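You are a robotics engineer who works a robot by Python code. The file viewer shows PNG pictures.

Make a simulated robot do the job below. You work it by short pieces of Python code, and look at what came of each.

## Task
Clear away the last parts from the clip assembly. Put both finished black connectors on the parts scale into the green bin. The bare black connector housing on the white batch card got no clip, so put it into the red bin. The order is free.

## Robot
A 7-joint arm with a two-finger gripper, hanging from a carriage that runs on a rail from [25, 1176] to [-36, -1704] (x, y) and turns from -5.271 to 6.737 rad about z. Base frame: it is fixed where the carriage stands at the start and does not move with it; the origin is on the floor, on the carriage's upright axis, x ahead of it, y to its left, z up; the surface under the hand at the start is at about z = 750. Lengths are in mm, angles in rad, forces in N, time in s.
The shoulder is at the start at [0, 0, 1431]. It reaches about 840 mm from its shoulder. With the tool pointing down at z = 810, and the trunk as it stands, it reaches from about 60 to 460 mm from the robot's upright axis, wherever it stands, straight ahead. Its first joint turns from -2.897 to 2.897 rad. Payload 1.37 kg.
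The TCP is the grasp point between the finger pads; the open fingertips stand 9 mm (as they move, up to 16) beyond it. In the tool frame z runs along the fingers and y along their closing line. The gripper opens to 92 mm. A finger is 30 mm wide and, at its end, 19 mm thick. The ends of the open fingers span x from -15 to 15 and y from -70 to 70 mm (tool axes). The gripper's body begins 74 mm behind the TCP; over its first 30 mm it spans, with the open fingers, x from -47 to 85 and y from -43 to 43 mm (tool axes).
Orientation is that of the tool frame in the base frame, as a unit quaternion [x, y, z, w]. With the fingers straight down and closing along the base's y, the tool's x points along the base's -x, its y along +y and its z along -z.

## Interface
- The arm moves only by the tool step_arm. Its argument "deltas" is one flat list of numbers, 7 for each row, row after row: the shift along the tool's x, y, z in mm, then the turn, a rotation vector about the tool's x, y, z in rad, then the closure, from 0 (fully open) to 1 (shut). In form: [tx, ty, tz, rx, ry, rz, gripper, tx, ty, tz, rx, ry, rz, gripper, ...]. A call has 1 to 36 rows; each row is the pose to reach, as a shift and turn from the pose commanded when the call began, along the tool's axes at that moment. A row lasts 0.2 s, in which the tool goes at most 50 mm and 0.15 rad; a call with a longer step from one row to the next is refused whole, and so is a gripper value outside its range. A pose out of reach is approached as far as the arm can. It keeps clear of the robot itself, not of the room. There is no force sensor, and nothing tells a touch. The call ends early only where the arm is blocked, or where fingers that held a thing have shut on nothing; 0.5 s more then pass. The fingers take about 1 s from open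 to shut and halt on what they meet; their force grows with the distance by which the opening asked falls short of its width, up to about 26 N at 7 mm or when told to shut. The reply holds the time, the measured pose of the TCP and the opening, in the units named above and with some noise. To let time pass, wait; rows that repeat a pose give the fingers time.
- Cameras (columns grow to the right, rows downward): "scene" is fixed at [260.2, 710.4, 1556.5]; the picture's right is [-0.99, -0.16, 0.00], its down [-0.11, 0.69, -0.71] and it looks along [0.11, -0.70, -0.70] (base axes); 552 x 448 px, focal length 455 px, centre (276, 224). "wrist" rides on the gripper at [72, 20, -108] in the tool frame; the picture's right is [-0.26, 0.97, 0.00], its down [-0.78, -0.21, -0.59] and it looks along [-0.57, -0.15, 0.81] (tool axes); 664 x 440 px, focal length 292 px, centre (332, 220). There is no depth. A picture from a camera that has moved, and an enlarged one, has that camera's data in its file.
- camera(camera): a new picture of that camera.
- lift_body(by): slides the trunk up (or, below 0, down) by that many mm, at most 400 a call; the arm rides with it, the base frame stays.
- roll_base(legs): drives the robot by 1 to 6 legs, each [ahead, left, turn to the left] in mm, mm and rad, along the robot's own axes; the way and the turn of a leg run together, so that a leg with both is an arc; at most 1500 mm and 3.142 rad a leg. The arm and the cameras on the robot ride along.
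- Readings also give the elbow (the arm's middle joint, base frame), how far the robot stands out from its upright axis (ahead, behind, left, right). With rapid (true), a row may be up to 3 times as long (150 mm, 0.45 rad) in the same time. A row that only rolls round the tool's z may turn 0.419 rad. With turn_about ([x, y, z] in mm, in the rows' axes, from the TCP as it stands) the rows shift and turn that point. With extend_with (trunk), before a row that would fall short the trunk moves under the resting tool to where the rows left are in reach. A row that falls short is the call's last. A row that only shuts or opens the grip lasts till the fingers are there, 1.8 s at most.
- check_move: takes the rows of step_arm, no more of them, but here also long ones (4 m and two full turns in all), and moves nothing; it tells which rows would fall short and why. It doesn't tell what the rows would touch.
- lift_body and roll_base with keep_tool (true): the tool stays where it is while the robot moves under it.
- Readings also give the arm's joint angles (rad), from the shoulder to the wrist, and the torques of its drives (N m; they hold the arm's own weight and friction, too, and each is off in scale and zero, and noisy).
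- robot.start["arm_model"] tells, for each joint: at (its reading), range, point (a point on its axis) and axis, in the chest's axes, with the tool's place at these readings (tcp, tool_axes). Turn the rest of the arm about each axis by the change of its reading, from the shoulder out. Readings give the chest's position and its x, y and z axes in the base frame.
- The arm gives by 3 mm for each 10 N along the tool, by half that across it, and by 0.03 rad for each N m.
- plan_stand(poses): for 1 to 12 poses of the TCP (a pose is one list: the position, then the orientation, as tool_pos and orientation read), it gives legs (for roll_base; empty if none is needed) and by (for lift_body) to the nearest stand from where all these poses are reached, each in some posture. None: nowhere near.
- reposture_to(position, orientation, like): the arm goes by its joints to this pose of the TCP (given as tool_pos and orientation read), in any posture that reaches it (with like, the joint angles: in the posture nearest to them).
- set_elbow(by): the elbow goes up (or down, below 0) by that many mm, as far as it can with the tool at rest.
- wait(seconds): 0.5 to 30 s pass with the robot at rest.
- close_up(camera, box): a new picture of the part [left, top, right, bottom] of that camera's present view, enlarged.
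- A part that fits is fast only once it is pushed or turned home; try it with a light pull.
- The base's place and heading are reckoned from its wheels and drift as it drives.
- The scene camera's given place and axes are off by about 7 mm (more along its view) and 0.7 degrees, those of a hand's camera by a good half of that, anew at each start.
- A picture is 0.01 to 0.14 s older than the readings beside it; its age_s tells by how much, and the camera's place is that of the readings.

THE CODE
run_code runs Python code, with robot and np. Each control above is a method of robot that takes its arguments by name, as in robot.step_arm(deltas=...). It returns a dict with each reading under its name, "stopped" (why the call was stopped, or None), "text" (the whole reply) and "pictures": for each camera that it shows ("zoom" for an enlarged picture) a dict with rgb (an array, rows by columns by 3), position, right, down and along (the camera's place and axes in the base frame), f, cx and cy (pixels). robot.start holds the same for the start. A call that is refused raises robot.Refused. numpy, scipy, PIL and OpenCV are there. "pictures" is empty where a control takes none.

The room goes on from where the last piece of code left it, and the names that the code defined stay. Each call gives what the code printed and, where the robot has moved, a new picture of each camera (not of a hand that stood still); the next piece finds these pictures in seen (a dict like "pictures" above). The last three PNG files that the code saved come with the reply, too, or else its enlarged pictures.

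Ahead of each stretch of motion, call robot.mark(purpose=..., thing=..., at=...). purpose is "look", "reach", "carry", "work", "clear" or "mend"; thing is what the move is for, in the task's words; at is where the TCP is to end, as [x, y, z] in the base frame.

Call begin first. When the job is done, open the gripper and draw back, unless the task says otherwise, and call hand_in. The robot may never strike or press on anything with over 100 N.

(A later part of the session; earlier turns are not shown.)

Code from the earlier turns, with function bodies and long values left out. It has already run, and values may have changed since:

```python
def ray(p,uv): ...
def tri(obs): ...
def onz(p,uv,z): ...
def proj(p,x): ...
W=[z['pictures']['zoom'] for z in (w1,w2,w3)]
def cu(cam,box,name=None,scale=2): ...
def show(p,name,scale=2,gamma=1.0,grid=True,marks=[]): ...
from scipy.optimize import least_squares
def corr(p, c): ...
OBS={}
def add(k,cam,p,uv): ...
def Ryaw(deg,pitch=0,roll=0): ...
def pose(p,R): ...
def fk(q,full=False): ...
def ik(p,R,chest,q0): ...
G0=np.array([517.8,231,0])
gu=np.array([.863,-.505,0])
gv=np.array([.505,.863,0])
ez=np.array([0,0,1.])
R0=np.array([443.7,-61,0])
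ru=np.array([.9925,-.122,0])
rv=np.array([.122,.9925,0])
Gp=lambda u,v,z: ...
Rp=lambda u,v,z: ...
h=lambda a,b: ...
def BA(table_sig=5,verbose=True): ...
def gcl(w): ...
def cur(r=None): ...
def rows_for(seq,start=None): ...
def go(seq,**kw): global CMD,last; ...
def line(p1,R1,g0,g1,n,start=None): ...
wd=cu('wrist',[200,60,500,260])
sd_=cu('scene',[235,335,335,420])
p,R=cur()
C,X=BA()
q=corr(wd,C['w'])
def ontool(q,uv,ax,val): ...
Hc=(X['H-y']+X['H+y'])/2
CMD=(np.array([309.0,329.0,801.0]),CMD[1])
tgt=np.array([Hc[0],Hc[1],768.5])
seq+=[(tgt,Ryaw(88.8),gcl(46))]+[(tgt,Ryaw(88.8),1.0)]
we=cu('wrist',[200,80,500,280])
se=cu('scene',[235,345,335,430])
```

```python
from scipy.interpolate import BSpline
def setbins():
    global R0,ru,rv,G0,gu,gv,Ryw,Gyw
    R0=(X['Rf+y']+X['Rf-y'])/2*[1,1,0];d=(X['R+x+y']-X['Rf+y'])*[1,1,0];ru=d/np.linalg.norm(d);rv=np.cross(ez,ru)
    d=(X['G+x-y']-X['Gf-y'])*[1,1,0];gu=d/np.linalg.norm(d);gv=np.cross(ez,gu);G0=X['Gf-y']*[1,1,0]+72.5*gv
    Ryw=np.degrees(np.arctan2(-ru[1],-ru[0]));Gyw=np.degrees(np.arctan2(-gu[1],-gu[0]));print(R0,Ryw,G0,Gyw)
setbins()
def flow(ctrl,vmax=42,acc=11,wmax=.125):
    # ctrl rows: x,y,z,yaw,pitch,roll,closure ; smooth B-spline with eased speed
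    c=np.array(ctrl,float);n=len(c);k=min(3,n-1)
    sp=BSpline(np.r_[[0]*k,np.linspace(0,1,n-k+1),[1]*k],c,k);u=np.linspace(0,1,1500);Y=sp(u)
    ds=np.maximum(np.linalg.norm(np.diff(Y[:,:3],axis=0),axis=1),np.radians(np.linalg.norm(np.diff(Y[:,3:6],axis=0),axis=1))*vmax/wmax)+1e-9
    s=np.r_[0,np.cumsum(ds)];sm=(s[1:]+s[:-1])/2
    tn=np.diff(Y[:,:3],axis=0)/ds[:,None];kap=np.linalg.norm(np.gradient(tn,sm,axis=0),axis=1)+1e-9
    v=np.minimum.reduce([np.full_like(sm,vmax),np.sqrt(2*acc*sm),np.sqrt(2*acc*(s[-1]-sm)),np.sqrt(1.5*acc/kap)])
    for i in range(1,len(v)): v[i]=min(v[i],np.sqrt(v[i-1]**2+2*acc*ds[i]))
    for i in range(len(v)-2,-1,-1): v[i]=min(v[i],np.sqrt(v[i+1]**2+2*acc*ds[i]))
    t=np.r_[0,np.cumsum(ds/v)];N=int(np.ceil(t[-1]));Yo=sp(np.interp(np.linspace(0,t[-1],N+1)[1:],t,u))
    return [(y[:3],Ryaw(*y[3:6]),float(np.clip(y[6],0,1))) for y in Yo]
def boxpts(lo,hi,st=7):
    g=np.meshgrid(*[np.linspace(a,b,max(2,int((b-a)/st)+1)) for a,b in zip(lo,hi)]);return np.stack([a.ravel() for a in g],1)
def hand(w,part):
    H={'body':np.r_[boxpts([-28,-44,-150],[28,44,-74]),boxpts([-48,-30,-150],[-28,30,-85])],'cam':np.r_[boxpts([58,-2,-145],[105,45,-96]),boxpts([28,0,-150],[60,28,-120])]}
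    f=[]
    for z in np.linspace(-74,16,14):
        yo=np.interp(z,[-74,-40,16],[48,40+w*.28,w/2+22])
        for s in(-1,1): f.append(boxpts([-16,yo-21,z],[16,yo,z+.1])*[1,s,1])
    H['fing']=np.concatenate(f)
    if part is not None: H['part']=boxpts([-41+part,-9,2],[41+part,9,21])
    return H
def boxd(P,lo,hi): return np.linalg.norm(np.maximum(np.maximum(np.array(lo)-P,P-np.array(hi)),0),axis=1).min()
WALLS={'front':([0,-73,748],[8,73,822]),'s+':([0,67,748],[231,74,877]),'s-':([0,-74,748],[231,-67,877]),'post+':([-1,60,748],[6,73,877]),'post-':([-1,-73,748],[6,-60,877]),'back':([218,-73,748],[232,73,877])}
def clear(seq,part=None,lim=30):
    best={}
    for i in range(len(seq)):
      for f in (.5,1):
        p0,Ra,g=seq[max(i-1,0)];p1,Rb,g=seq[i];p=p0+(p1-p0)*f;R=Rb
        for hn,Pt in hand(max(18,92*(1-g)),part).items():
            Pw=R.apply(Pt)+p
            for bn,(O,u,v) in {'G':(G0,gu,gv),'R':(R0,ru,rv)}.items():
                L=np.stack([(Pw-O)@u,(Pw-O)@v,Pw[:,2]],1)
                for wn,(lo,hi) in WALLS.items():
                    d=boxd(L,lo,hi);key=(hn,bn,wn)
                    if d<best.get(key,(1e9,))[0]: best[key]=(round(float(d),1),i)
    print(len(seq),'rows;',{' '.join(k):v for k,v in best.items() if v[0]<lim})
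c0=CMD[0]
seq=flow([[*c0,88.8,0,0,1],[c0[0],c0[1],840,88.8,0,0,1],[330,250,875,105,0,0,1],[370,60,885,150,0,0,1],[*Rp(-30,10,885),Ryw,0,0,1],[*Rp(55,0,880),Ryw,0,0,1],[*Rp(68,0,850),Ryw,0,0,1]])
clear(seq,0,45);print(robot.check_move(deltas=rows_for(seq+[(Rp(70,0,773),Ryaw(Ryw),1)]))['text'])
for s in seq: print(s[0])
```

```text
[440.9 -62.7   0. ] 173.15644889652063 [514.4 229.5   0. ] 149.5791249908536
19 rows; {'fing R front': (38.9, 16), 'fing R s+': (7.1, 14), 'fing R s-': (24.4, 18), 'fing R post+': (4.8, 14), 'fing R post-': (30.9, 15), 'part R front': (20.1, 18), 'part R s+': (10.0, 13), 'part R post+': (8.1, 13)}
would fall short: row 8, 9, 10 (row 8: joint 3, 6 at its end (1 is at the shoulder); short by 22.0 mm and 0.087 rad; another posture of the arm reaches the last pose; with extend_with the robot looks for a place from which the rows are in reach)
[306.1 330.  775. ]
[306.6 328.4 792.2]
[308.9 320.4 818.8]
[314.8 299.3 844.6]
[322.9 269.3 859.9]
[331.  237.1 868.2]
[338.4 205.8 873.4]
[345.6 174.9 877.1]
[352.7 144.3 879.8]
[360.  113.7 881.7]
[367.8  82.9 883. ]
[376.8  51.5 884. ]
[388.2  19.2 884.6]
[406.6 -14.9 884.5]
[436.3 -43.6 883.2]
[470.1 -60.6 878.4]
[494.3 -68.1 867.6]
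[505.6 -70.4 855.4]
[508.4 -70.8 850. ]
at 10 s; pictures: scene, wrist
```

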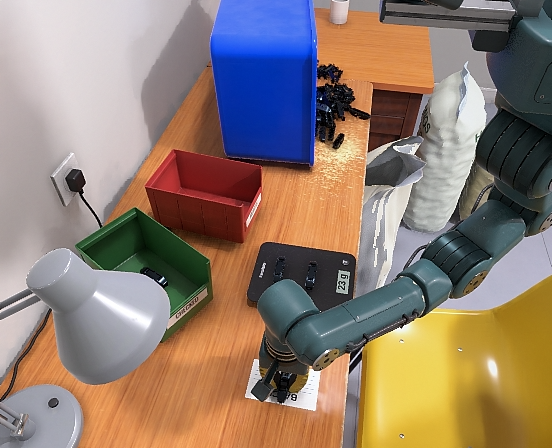

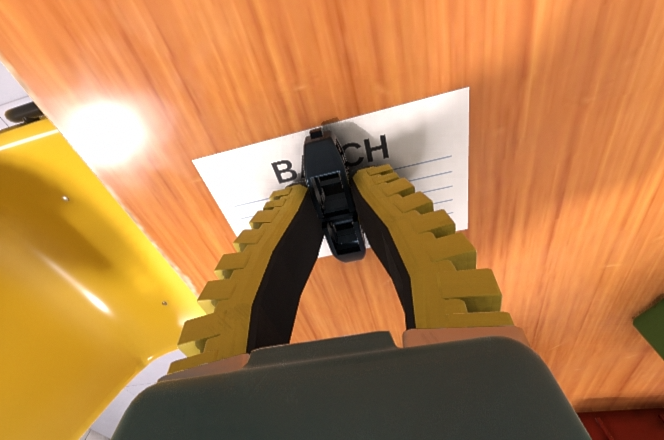

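```python
seq=flow([[*c0,88.8,0,0,1],[c0[0],c0[1],825,88.8,0,0,1],[335,250,840,105,0,0,1],[365,80,842,145,0,0,1],[372,-25,870,168,0,0,1],[*Rp(-25,-4,888),Ryw,0,0,1],[*Rp(58,0,885),Ryw,0,0,1],[*Rp(68,0,850),Ryw,0,0,1]])
clear(seq,0,45);print(robot.check_move(deltas=rows_for(seq+[(Rp(70,0,773),Ryaw(Ryw),1)]))['text'])
for s in seq: print(s[0])
```

```text
20 rows; {'fing R front': (42.7, 17), 'fing R s+': (24.4, 19), 'fing R s-': (24.4, 19), 'fing R post+': (20.4, 15), 'fing R post-': (26.5, 16), 'part R front': (20.2, 19), 'part R s+': (32.0, 13), 'part R post+': (28.4, 13)}
every row is in reach
[306.1 329.9 774.9]
[307.1 327.2 791.7]
[311.4 314.6 814.1]
[319.2 290.2 828.4]
[328.3 258.8 834.9]
[336.4 226.8 837.7]
[343.3 195.7 839.6]
[349.3 165.  841.1]
[354.6 134.4 842.8]
[359.4 103.8 845.1]
[363.5  72.9 848.6]
[367.3  41.4 854. ]
[372.2   8.8 861.6]
[382.  -23.4 871.5]
[401.8 -46.7 880. ]
[435.4 -60.4 884.7]
[472.6 -67.  881.9]
[496.8 -69.7 869.5]
[506.4 -70.6 855.9]
[508.4 -70.8 850. ]
at 10 s; pictures: scene, wrist
```

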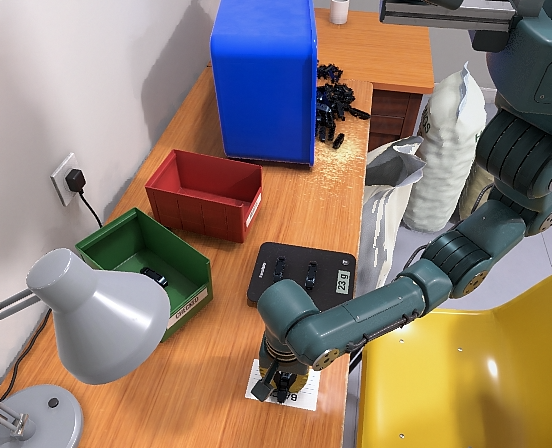

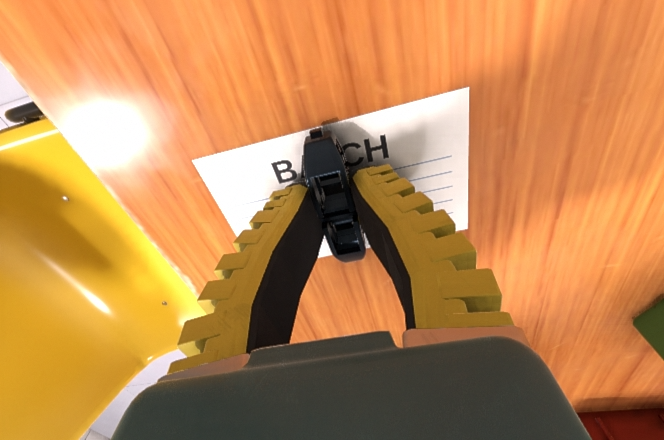

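```python
CMD=(np.array([305.7,331.0,768.8]),CMD[1])
robot.mark(purpose='carry',thing='bare black connector housing',at=Rp(70,0,774).tolist())
r=go(seq)
sf=cu('scene',[135,120,300,255]);show(sf,'a.png',marks=[])
wf=seen_w=robot.camera(camera='wrist')['pictures']['wrist']
show(corr(wf,C['w']),'b.png',gamma=.8,marks=[Rp(0,60,821),Rp(0,-60,821),Rp(0,72,876),Rp(0,-72,876),Rp(70,0,752),Rp(30,0,752),Rp(8,65,752),Rp(8,-65,752)])
```

```text
stopped None t 14.9 pos [509.3 -71.8 848.3] err [ 0.9 -1.  -1.7] roterr mrad [-1.8  4.1  1.3] w 7.1 
 q [0.278, 0.623, 0.794, 0.304, -0.002, -1.723, -0.161] tq [-0.91, 19.07, 13.55, 7.59, -0.73, -0.03, -0.09] chest [2.2, 137.0, 1179.4]
at 15 s; pictures: scene, wrist, a.png, b.png
```

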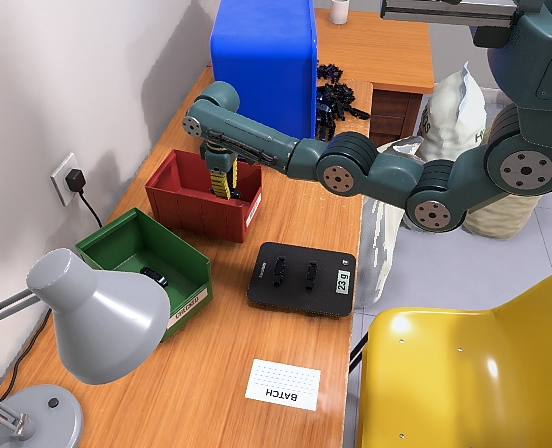

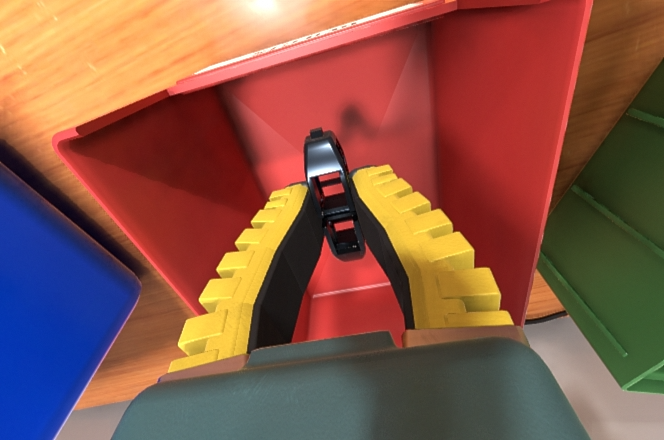

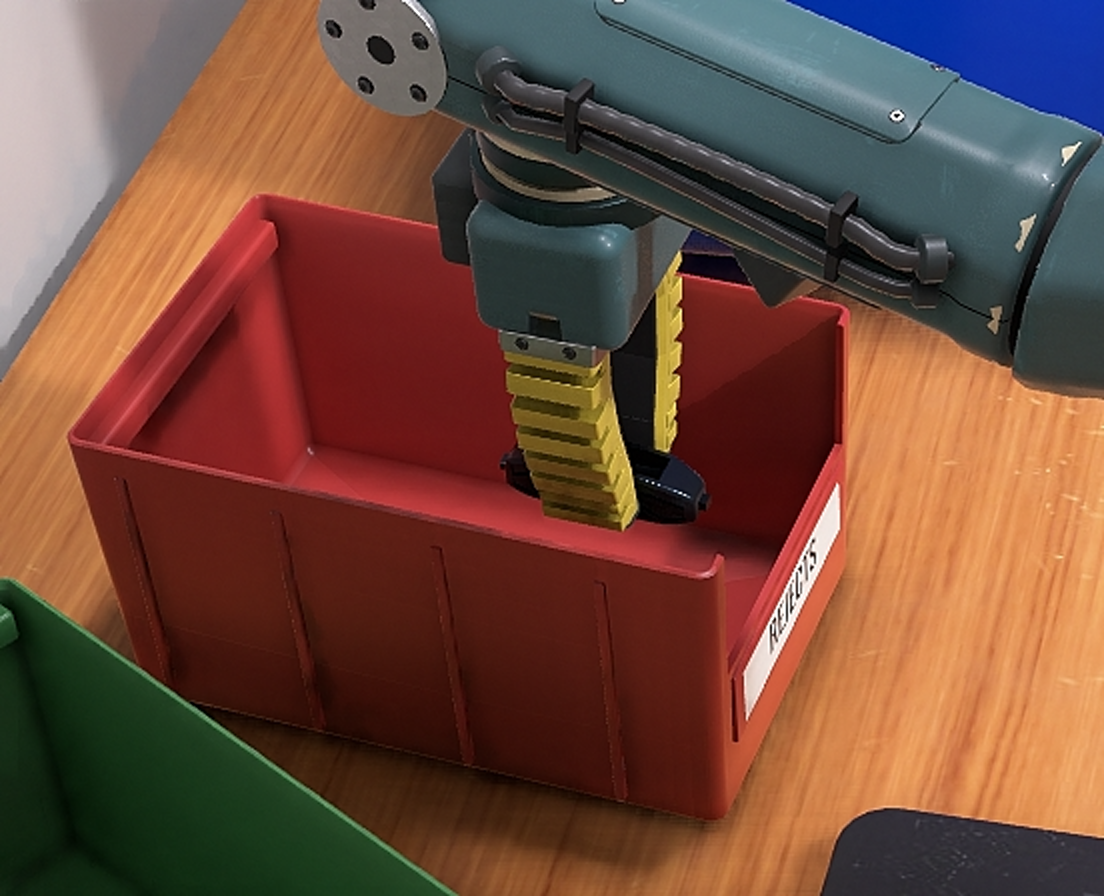

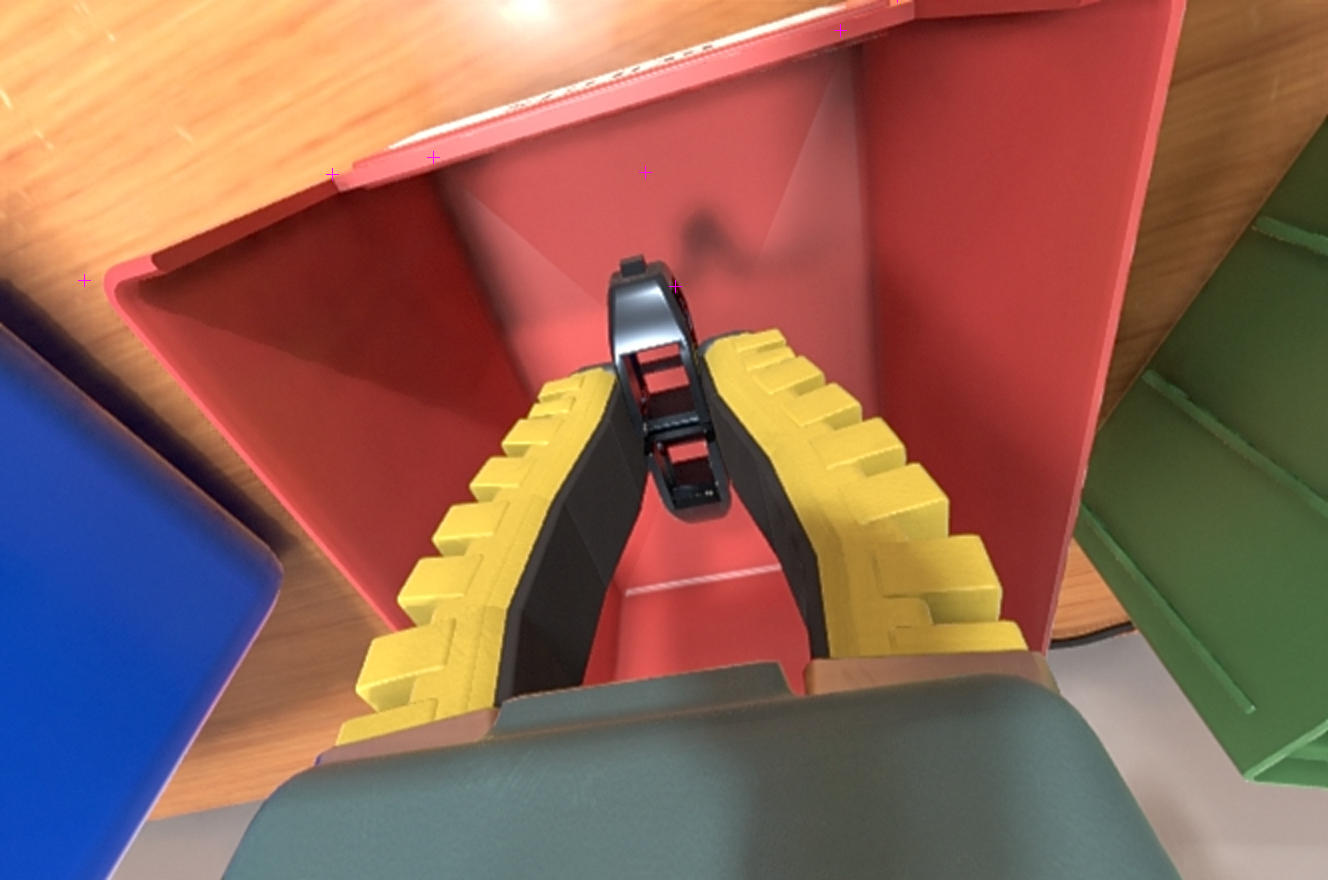

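```python
print('floor corner',tri([(corr(sf,C['s']),h(311,452)),(corr(wf,C['w']),h(626,593))]))
Wc=corr(W[0],C['w'])
for n,a,b in [('A',(168,129),(360,76)),('B',(238,304),(413,262))]:
    pa,pb=onz(Wc,a,775.3),onz(Wc,b,775.3);d=pb-pa;print(n,(pa+pb)/2,np.degrees(np.arctan2(d[1],d[0])),np.linalg.norm(d))
for n in 'AB':
    d=X[n+'+y']-X[n+'ctr'];print(n,X[n+'ctr'],np.degrees(np.arctan2(d[1],d[0])))
Rt=Rp(70,0,775)
seq=line(Rt,Ryaw(Ryw),1,1,6)
seq+=[(Rt,Ryaw(Ryw),gcl(36))]
clear(seq,0,30);print(robot.check_move(deltas=rows_for(seq))['text'])
```

```text
floor corner (array([ 655.8, -155.1,  756.9]), [0.1, 0.1])
A [283.6  90.5 775.3] 88.49679811006368 77.76971638568901
B [353.2  88.4 775.3] 88.0039062347044 76.71062479868641
A [282.9  88.7 782.8] 87.93582775795703
B [353.7  87.6 782.8] 89.15198714196414
7 rows; {'body R s+': (23.0, 3), 'body R s-': (23.0, 6), 'cam R s+': (22.0, 5), 'cam R post+': (15.0, 5), 'fing R s+': (17.0, 6), 'fing R s-': (17.0, 6), 'part R front': (19.2, 0)}
every row is in reach
at 15 s; pictures: scene, wrist
```

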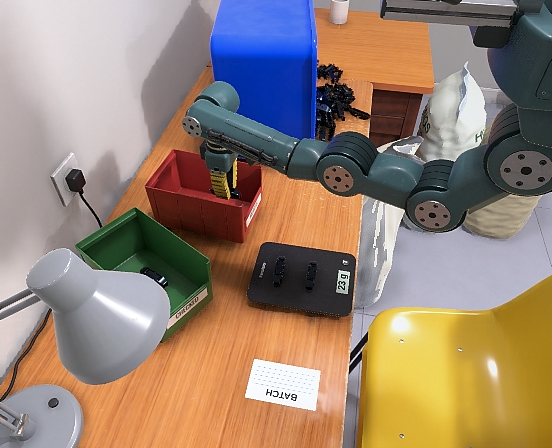

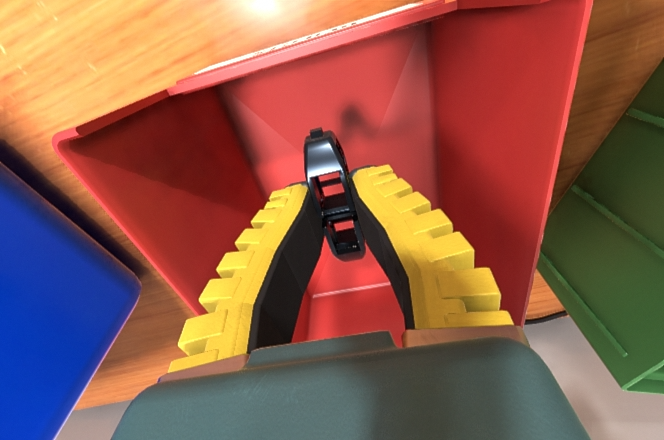

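```python
Rt=Rp(70,0,777.5)
robot.mark(purpose='carry',thing='bare black connector housing',at=Rt.tolist())
r=go(line(Rt,Ryaw(Ryw),1,1,5))
robot.mark(purpose='clear',thing='bare black connector housing',at=Rt.tolist())
r=go([(Rt,Ryaw(Ryw),gcl(38))])
wh=cu('wrist',[200,80,500,280]);show(wh,'a.png',gamma=.7)
```

```text
stopped None t 16.2 pos [510.6 -71.3 776.1] err [ 0.2 -0.2 -1.4] roterr mrad [-1.8  4.1  1.3] w 7.1 
 q [0.278, 0.665, 0.607, 0.271, -0.002, -1.543, -0.159] tq [-0.54, 19.34, 12.7, 7.27, -0.81, -0.11, -0.04] chest [2.4, 136.9, 1179.4]
stopped None t 17.0 pos [510.1 -71.1 776. ] err [-0.3 -0.  -1.5] roterr mrad [-1.8  4.1  1.3] w 39.0 
 q [0.278, 0.661, 0.609, 0.271, -0.002, -1.545, -0.159] tq [-0.1, 19.7, 12.8, 7.38, -0.79, -0.06, -0.04] chest [2.3, 136.9, 1179.4]
at 17 s; pictures: scene, wrist, a.png
```

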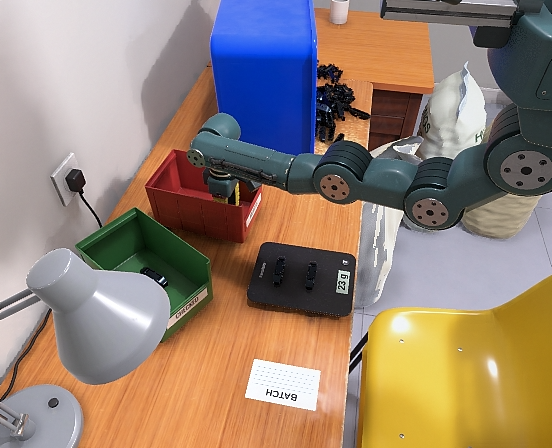

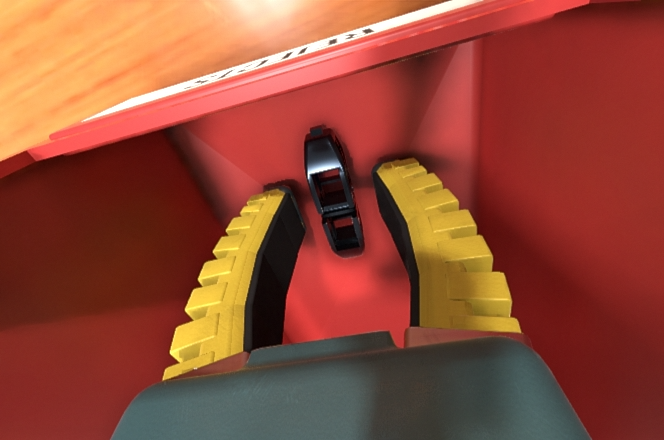

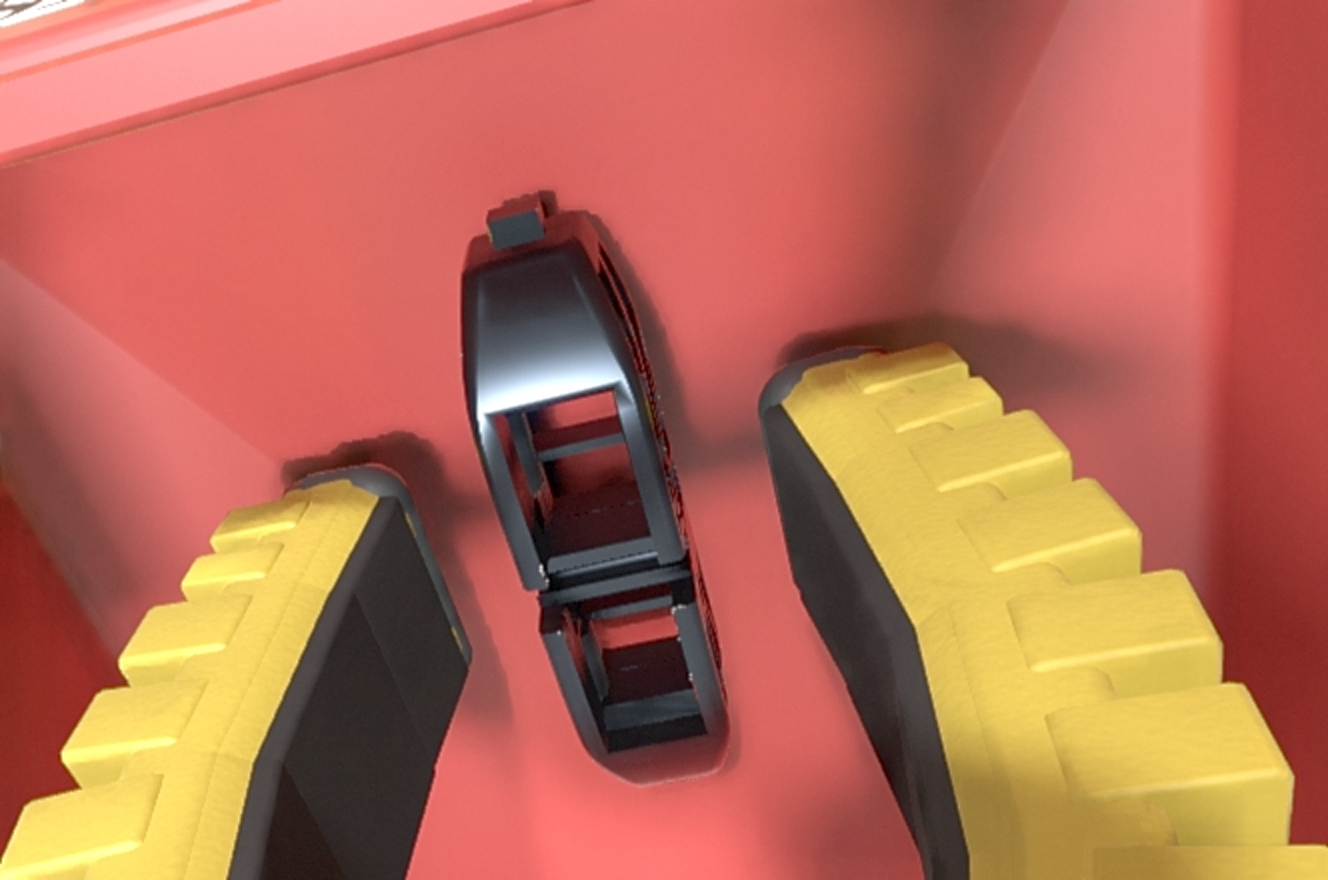

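```python
_clear=clear
def minclear(seq,part=None):
    import io,contextlib,re
    b=io.StringIO()
    with contextlib.redirect_stdout(b): _clear(seq,part,40)
    print(b.getvalue().strip());v=[float(x) for x in re.findall(r'\(([\d.]+),',b.getvalue())];return min(v+[40])
c0=CMD[0];g=gcl(38);Bc=np.array([353.5,88.,0]);Byw=88.5
seq=flow([[*c0,Ryw,0,0,g],[*Rp(70,0,850),Ryw,0,0,g],[*Rp(45,-2,882),Ryw,0,0,g],[*Rp(-35,-6,880),Ryw-8,0,0,g],[368,-15,855,135,0,0,g],[354,72,842,95,0,0,g],[Bc[0],Bc[1],835,Byw,0,0,g],[Bc[0],Bc[1],818,Byw,0,0,g]])
m=minclear(seq);t=robot.check_move(deltas=rows_for(seq))['text'];print(t)
if m>=14 and t.startswith('every'):
    robot.mark(purpose='reach',thing='finished black connector',at=[353.5,88,787.5])
    r=go(seq)
    wi=cu('wrist',[130,60,460,280]);show(corr(wi,C['w']),'a.png',gamma=.6,marks=[X[k] for k in ('A+y','B+y','Actr','Bctr','Hex H')])
```

```text
20 rows; {'body R s+': (23.0, 0), 'body R s-': (23.0, 1), 'body R post+': (38.9, 1), 'body R post-': (38.9, 1), 'cam R s+': (22.2, 0), 'cam R post+': (15.3, 0), 'fing R front': (35.8, 4), 'fing R s+': (16.5, 1), 'fing R s-': (16.2, 2), 'fing R post+': (17.7, 5), 'fing R post-': (13.1, 6)}
every row is in reach
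at 17 s; pictures: scene, wrist
```

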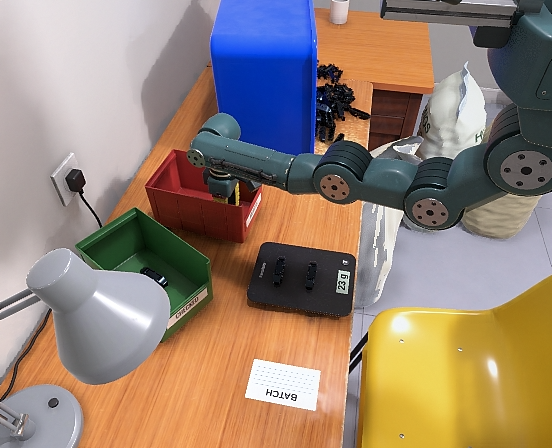

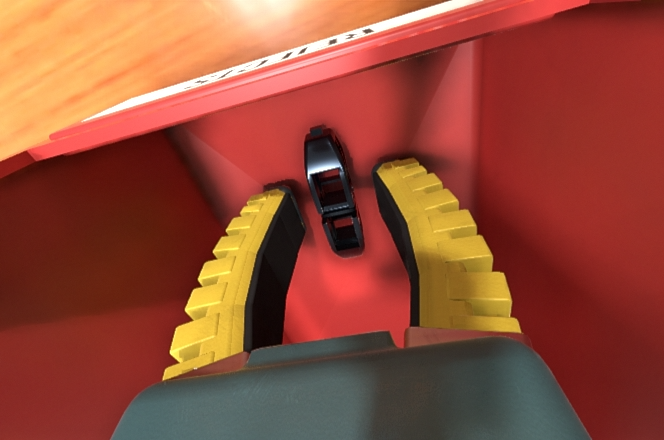

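```python
seq=flow([[*c0,Ryw,0,0,g],[*Rp(70,0,850),Ryw,0,0,g],[*Rp(45,0,884),Ryw,0,0,g],[*Rp(-35,-2,882),Ryw-8,0,0,g],[368,-15,855,135,0,0,g],[354,72,842,95,0,0,g],[Bc[0],Bc[1],835,Byw,0,0,g],[Bc[0],Bc[1],818,Byw,0,0,g]])
m=minclear(seq);t=robot.check_move(deltas=rows_for(seq))['text'];print(t)
if m>=13 and t.startswith('every'):
    robot.mark(purpose='reach',thing='finished black connector',at=[353.5,88,787.5])
    r=go(seq)
    wi=cu('wrist',[130,60,460,280]);show(corr(wi,C['w']),'a.png',gamma=.6,marks=[X[k] for k in ('A+y','B+y','Actr','Bctr','Hex H')])
```

```text
20 rows; {'body R s+': (23.0, 1), 'body R s-': (23.0, 1), 'body R post+': (38.9, 1), 'body R post-': (38.9, 1), 'cam R s+': (22.2, 0), 'cam R post+': (15.3, 0), 'fing R front': (36.8, 4), 'fing R s+': (16.5, 2), 'fing R s-': (16.4, 2), 'fing R post+': (15.8, 6), 'fing R post-': (16.1, 6)}
every row is in reach
stopped None t 21.6 pos [352.7  89.4 816.9] err [-0.8  1.4 -1.1] roterr mrad [-1.4  1.4 -2.1] w 39.0 
 q [-0.038, -0.536, 1.424, 1.03, -0.002, -1.92, 1.639] tq [-0.22, 8.35, 12.54, 7.33, -0.69, 0.0, -0.12] chest [2.3, 136.9, 1179.4]
at 22 s; pictures: scene, wrist, a.png
```

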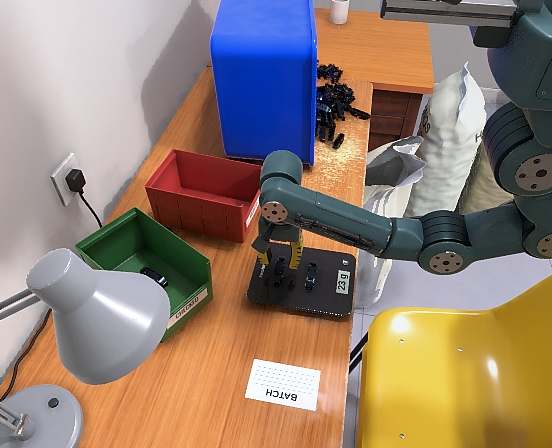

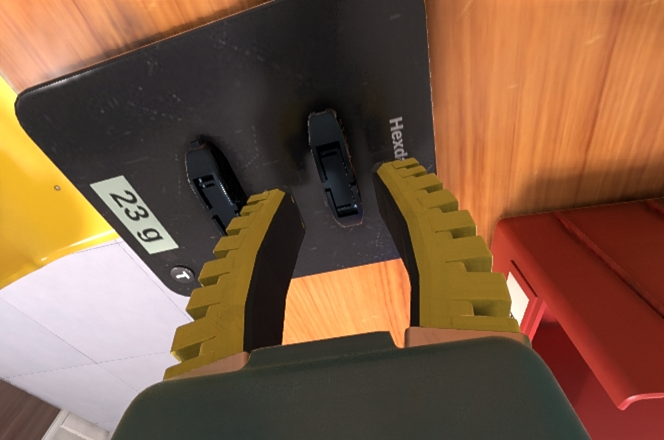

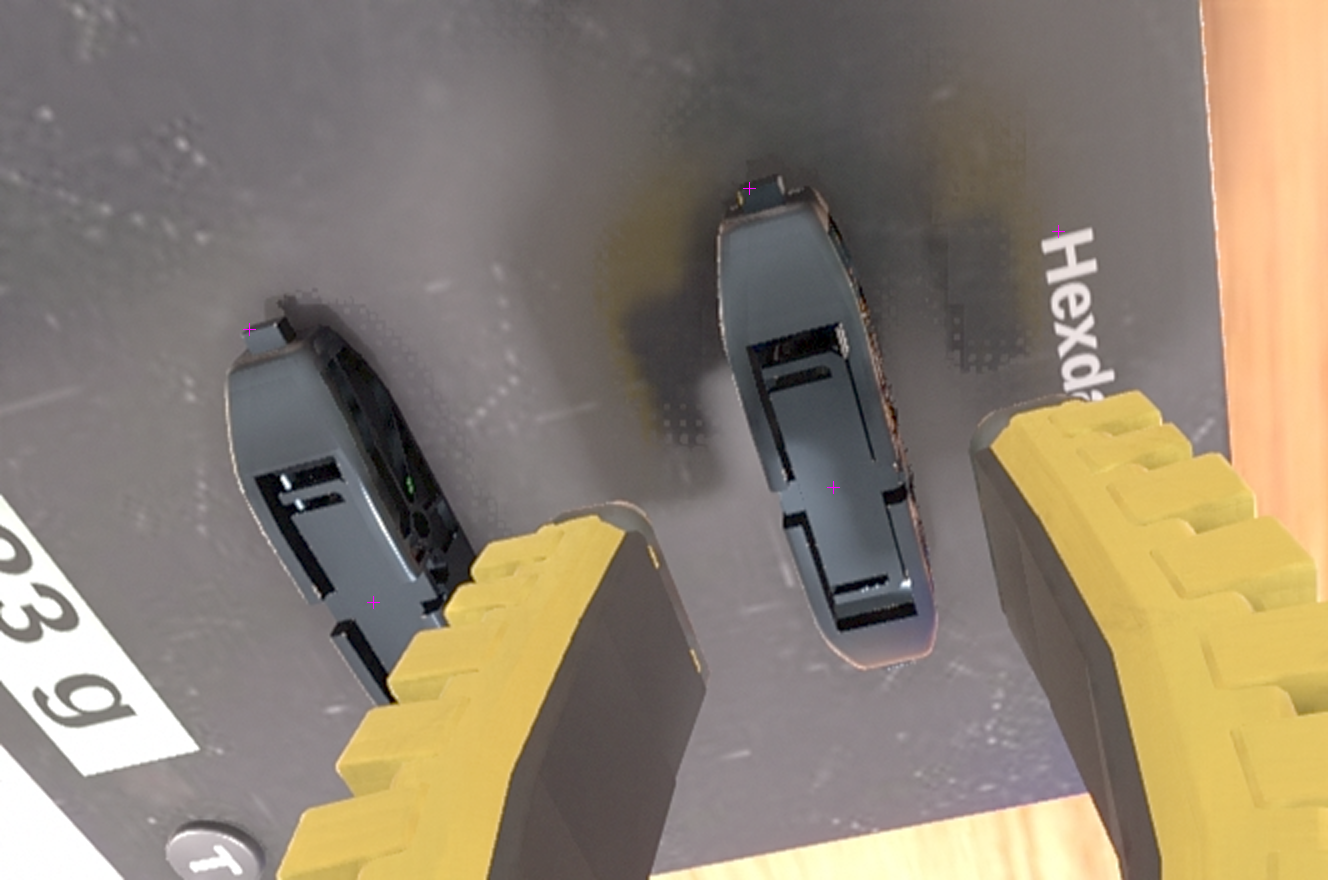

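```python
add('A+y','w',wi,h(266,340));add('B+y','w',wi,h(763,195));add('Actr','w',wi,h(378,602));add('Bctr','w',wi,h(839,487));add('T','w',wi,h(212,862))
C,X=BA(verbose=False)
for k in ('A+y','B+y','Actr','Bctr','T','H+y','card+x+y'): print(k,X[k])
CMD=(CMD[0]+[-.5,1.,-1.],CMD[1])
tgt=np.array([X['Bctr'][0],X['Bctr'][1]+4,769.3+X['B+y'][2]-X['H+y'][2]]);print(tgt)
assert np.linalg.norm(tgt-[354.3,91.5,787.5])<3
robot.mark(purpose='reach',thing='finished black connector',at=tgt.tolist())
seq=line(tgt,Ryaw(Byw),g,g,4)+[(tgt,Ryaw(Byw),1.0)]
r=go(seq)
wj=cu('wrist',[200,80,500,280]);show(wj,'a.png',gamma=.6)
```

```text
A+y [284.5 127.7 773.8]
B+y [354.7 126.1 773.6]
Actr [282.9  88.4 782.3]
Bctr [353.9  87.4 782.3]
T [213.   36.  768.9]
H+y [306.6 368.2 756.2]
card+x+y [370.7 366.9 747.7]
[353.9  91.4 786.8]
stopped None t 23.5 pos [354.4  91.4 788. ] err [0.5 0.  1.2] roterr mrad [-2.9 -2.8 -2.1] w 8.4 
 q [-0.044, -0.534, 1.37, 1.011, -0.002, -1.845, 1.642] tq [-0.34, 7.56, 10.9, 6.66, -0.58, 0.12, -0.08] chest [2.3, 136.9, 1179.5]
at 24 s; pictures: scene, wrist, a.png
```

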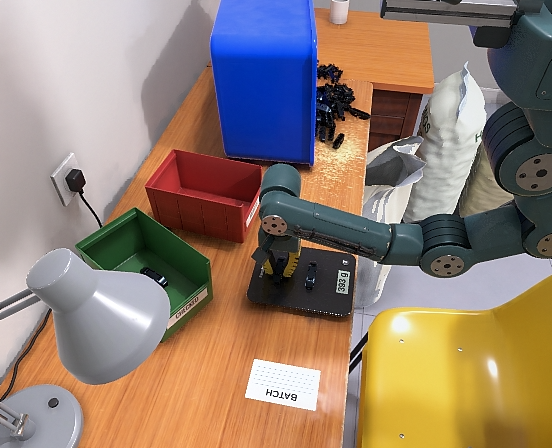

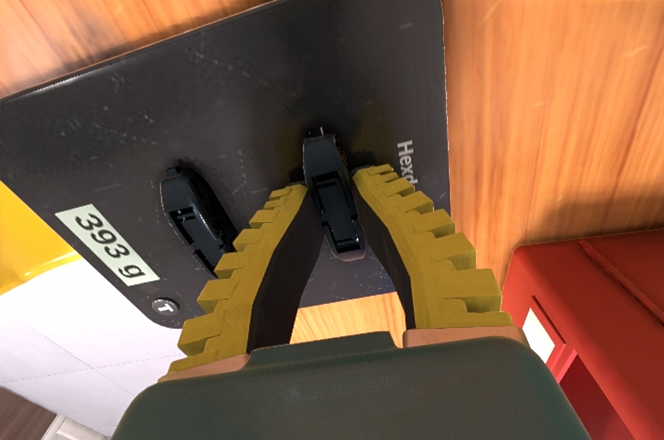

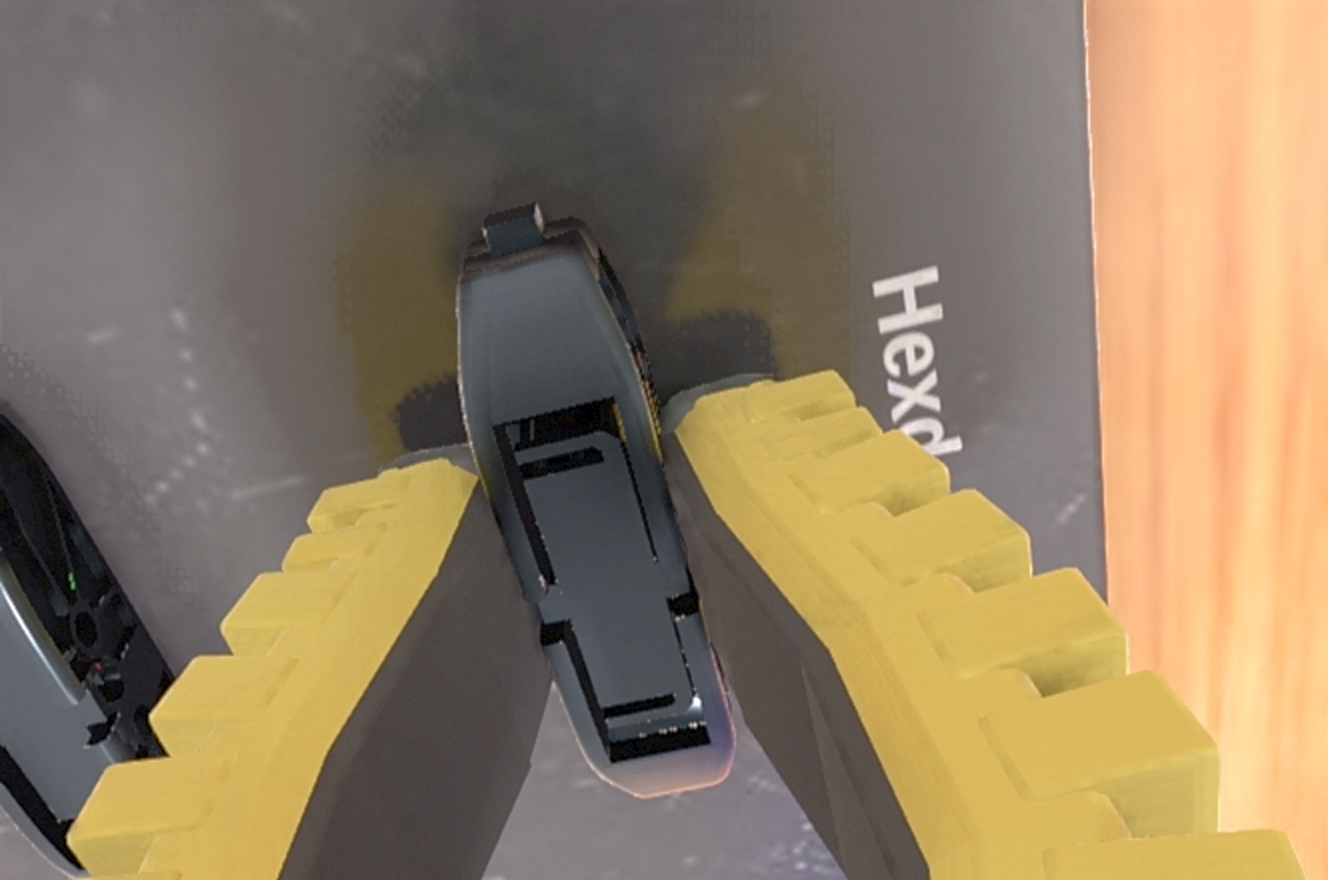

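```python
setbins()
S0=corr(robot.start['pictures']['scene'],C['s']);W0=corr(robot.start['pictures']['wrist'],C['w'])
sl_=corr(cu('scene',[10,235,195,395]),C['s'])
sp=[h(*a) for a in [(339,620),(325,670),(290,718),(245,753),(190,769),(145,755),(315,565),(333,590),(122,722)]]
wp=[h(*a) for a in [(1197,611),(1220,591),(1270,568),(1326,551)]]
def circ(v,n=720):
    nrm=np.array([v[3],v[4],1.]);nrm/=np.linalg.norm(nrm);a=np.cross(nrm,[1,0,0]);a/=np.linalg.norm(a);b=np.cross(nrm,a);t=np.linspace(0,2*np.pi,n)
    return v[:3]+v[5]*(np.cos(t)[:,None]*a+np.sin(t)[:,None]*b)
def rl(v):
    P=circ(v,4000);out=[]
    for cam,L in ((S0,sp),(W0,wp)):
        for uv in L:
            o,d=ray(cam,uv);out.append(np.linalg.norm(np.cross(P-o,d),axis=1).min())
    return out
best=None
for a in (-.5,0,.5):
  for b in (-.5,0,.5):
    s=least_squares(rl,[500,420,1050,a,b,80],x_scale=[50,50,50,.5,.5,20]);print(round(s.cost,1),np.round(s.x,2).tolist())
    if best is None or s.cost<best.cost: best=s
LAMP=circ(best.x,60);print(LAMP.min(0),LAMP.max(0))
show(sl_,'a.png',marks=LAMP);show(W0,'b.png',marks=LAMP)
```

```text
[441.7 -63.6   0. ] 173.24375009246035 [514.9 229.3   0. ] 149.66674242900257
15.0 [515.52, 428.34, 1044.31, 0.25, 0.16, 75.54]
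2.7 [496.05, 448.94, 1077.5, 0.3, 0.09, 70.32]
22.1 [513.67, 431.57, 1061.03, 0.26, 0.38, 77.24]
15.0 [515.46, 428.4, 1044.38, 0.25, 0.16, 75.52]
15.0 [515.45, 428.41, 1044.41, 0.25, 0.16, 75.53]
15.0 [515.52, 428.34, 1044.31, 0.25, 0.16, 75.54]
15.0 [515.58, 428.3, 1044.27, 0.25, 0.16, 75.56]
15.0 [515.52, 428.34, 1044.34, 0.25, 0.16, 75.54]
2.7 [496.14, 448.84, 1077.43, 0.3, 0.09, 70.35]
[ 428.8  378.9 1056.4] [ 563.3  519.  1098.6]
at 24 s; pictures: a.png, b.png
```

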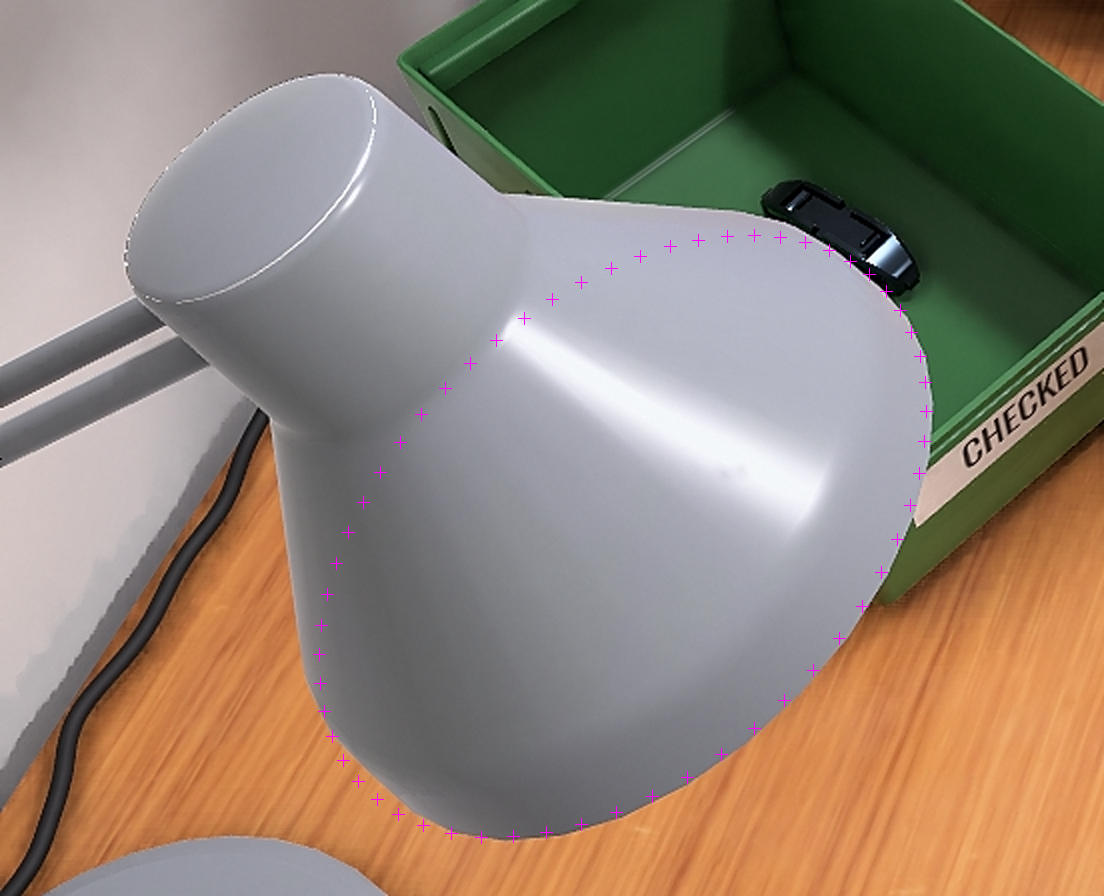

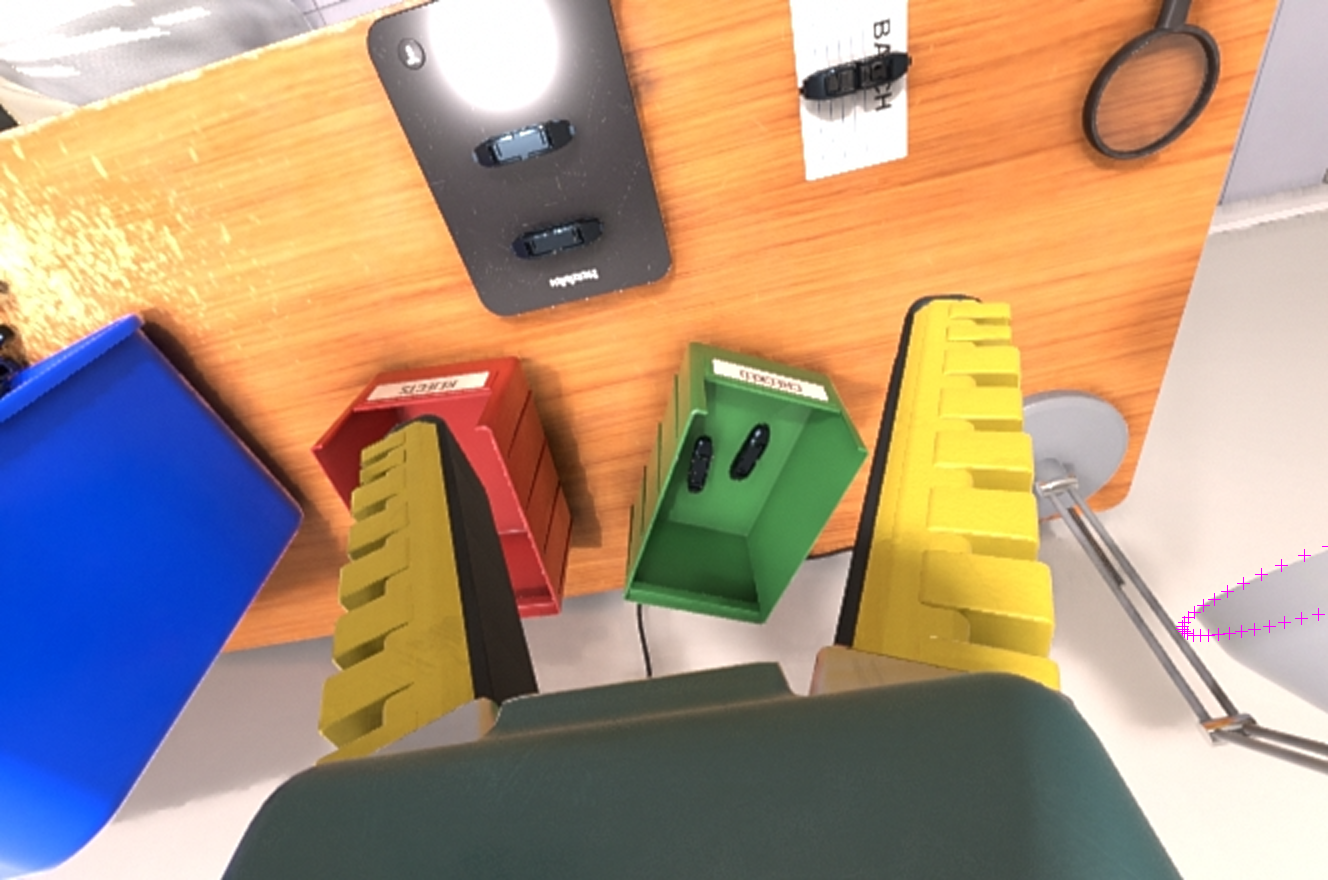

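```python
c0=CMD[0]
seq=flow([[*c0,Byw,0,0,1],[c0[0],c0[1],835,Byw,0,0,1],[400,150,880,115,0,0,1],[465,205,922,142,0,0,1],[*Gp(45,-8,920),Gyw,0,0,1],[*Gp(60,-6,895),Gyw,0,0,1],[*Gp(60,-6,858),Gyw,0,0,1]])
m=minclear(seq,-3)
for s in seq: print(s[0])
print(robot.check_move(deltas=rows_for(seq+[(Gp(57,-8,820),Ryaw(Gyw),1),(Gp(50,-16,775),Ryaw(Gyw,0,5),1)]))['text'])
print(Ryaw(Gyw,0,5).apply([0,0,1])@gv)
```

```text
16 rows; {'fing G s+': (32.2, 15), 'fing G s-': (19.0, 7), 'fing G post-': (18.0, 7), 'part G front': (20.5, 15), 'part G s-': (9.5, 8), 'part G post-': (9.5, 8)}
[354.   91.5 792.8]
[355.7  93.7 808.9]
[362.1 101.6 830.7]
[372.1 113.7 848.4]
[384.9 128.6 863.1]
[398.5 143.6 875.1]
[412.9 158.3 886.3]
[429.  172.6 897.3]
[448.3 185.9 907.5]
[473.2 196.4 915.9]
[504.4 200.9 919.4]
[536.5 199.4 915. ]
[555.1 196.2 902.4]
[562.4 194.2 880.1]
[563.6 193.8 863.9]
[563.6 193.8 858. ]
every row is in reach
-0.08715574274765818
at 24 s; pictures: scene, wrist
```

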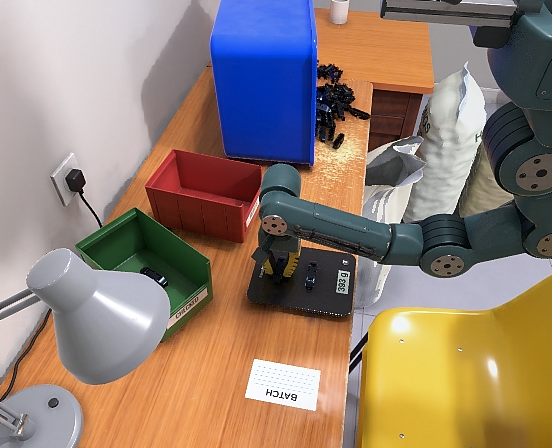

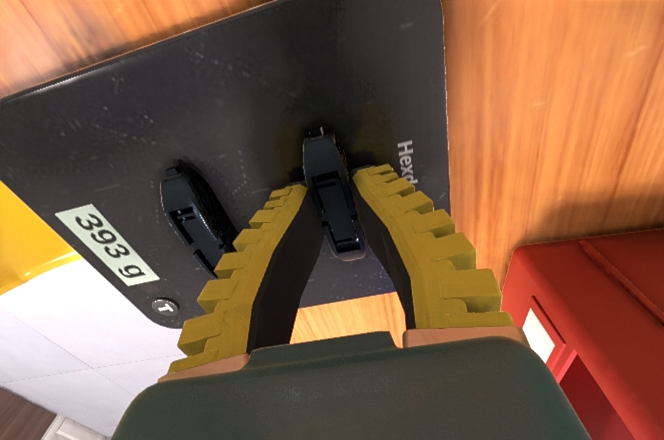

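```python
seq=flow([[*c0,Byw,0,0,1],[c0[0],c0[1],835,Byw,0,0,1],[398,155,890,115,0,0,1],[462,212,935,142,0,0,1],[*Gp(45,-6,925),Gyw,0,0,1],[*Gp(58,-8,895),Gyw,0,1,1],[*Gp(58,-10,858),Gyw,0,3,1]])
m=minclear(seq,-3);t=robot.check_move(deltas=rows_for(seq))['text'];print(t)
if m>=15 and t.startswith('every'):
    robot.mark(purpose='carry',thing='finished black connector',at=Gp(50,-18,775).tolist())
    r=go(seq)
    wk=robot.camera(camera='wrist')['pictures']['wrist']
    show(corr(wk,C['w']),'a.png',gamma=.7,marks=[Gp(0,60,821),Gp(0,-60,821),Gp(0,72,876),Gp(0,-72,876),Gp(50,-18,753),Gp(12,-18,753),Gp(92,-18,753),Gp(8,65,753),Gp(8,-65,753)])
    sk=cu('scene',[70,180,260,345],'b.png')
```

```text
16 rows; {'fing G front': (38.6, 15), 'fing G s+': (34.1, 15), 'fing G s-': (18.4, 15), 'fing G post-': (27.1, 7), 'part G front': (18.9, 15), 'part G s-': (17.3, 8), 'part G post-': (17.6, 8)}
every row is in reach
stopped None t 27.3 pos [559.3 190.  857.3] err [-0.6 -1.3 -0.7] roterr mrad [ 0.6  0.1 -2.7] w 7.3 
 q [-0.22, 0.803, 0.665, 0.187, -0.038, -1.691, 0.747] tq [-0.29, 19.87, 12.89, 7.45, -0.82, -0.11, -0.1] chest [2.1, 136.9, 1179.4]
at 27 s; pictures: scene, wrist, a.png, b.png
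```

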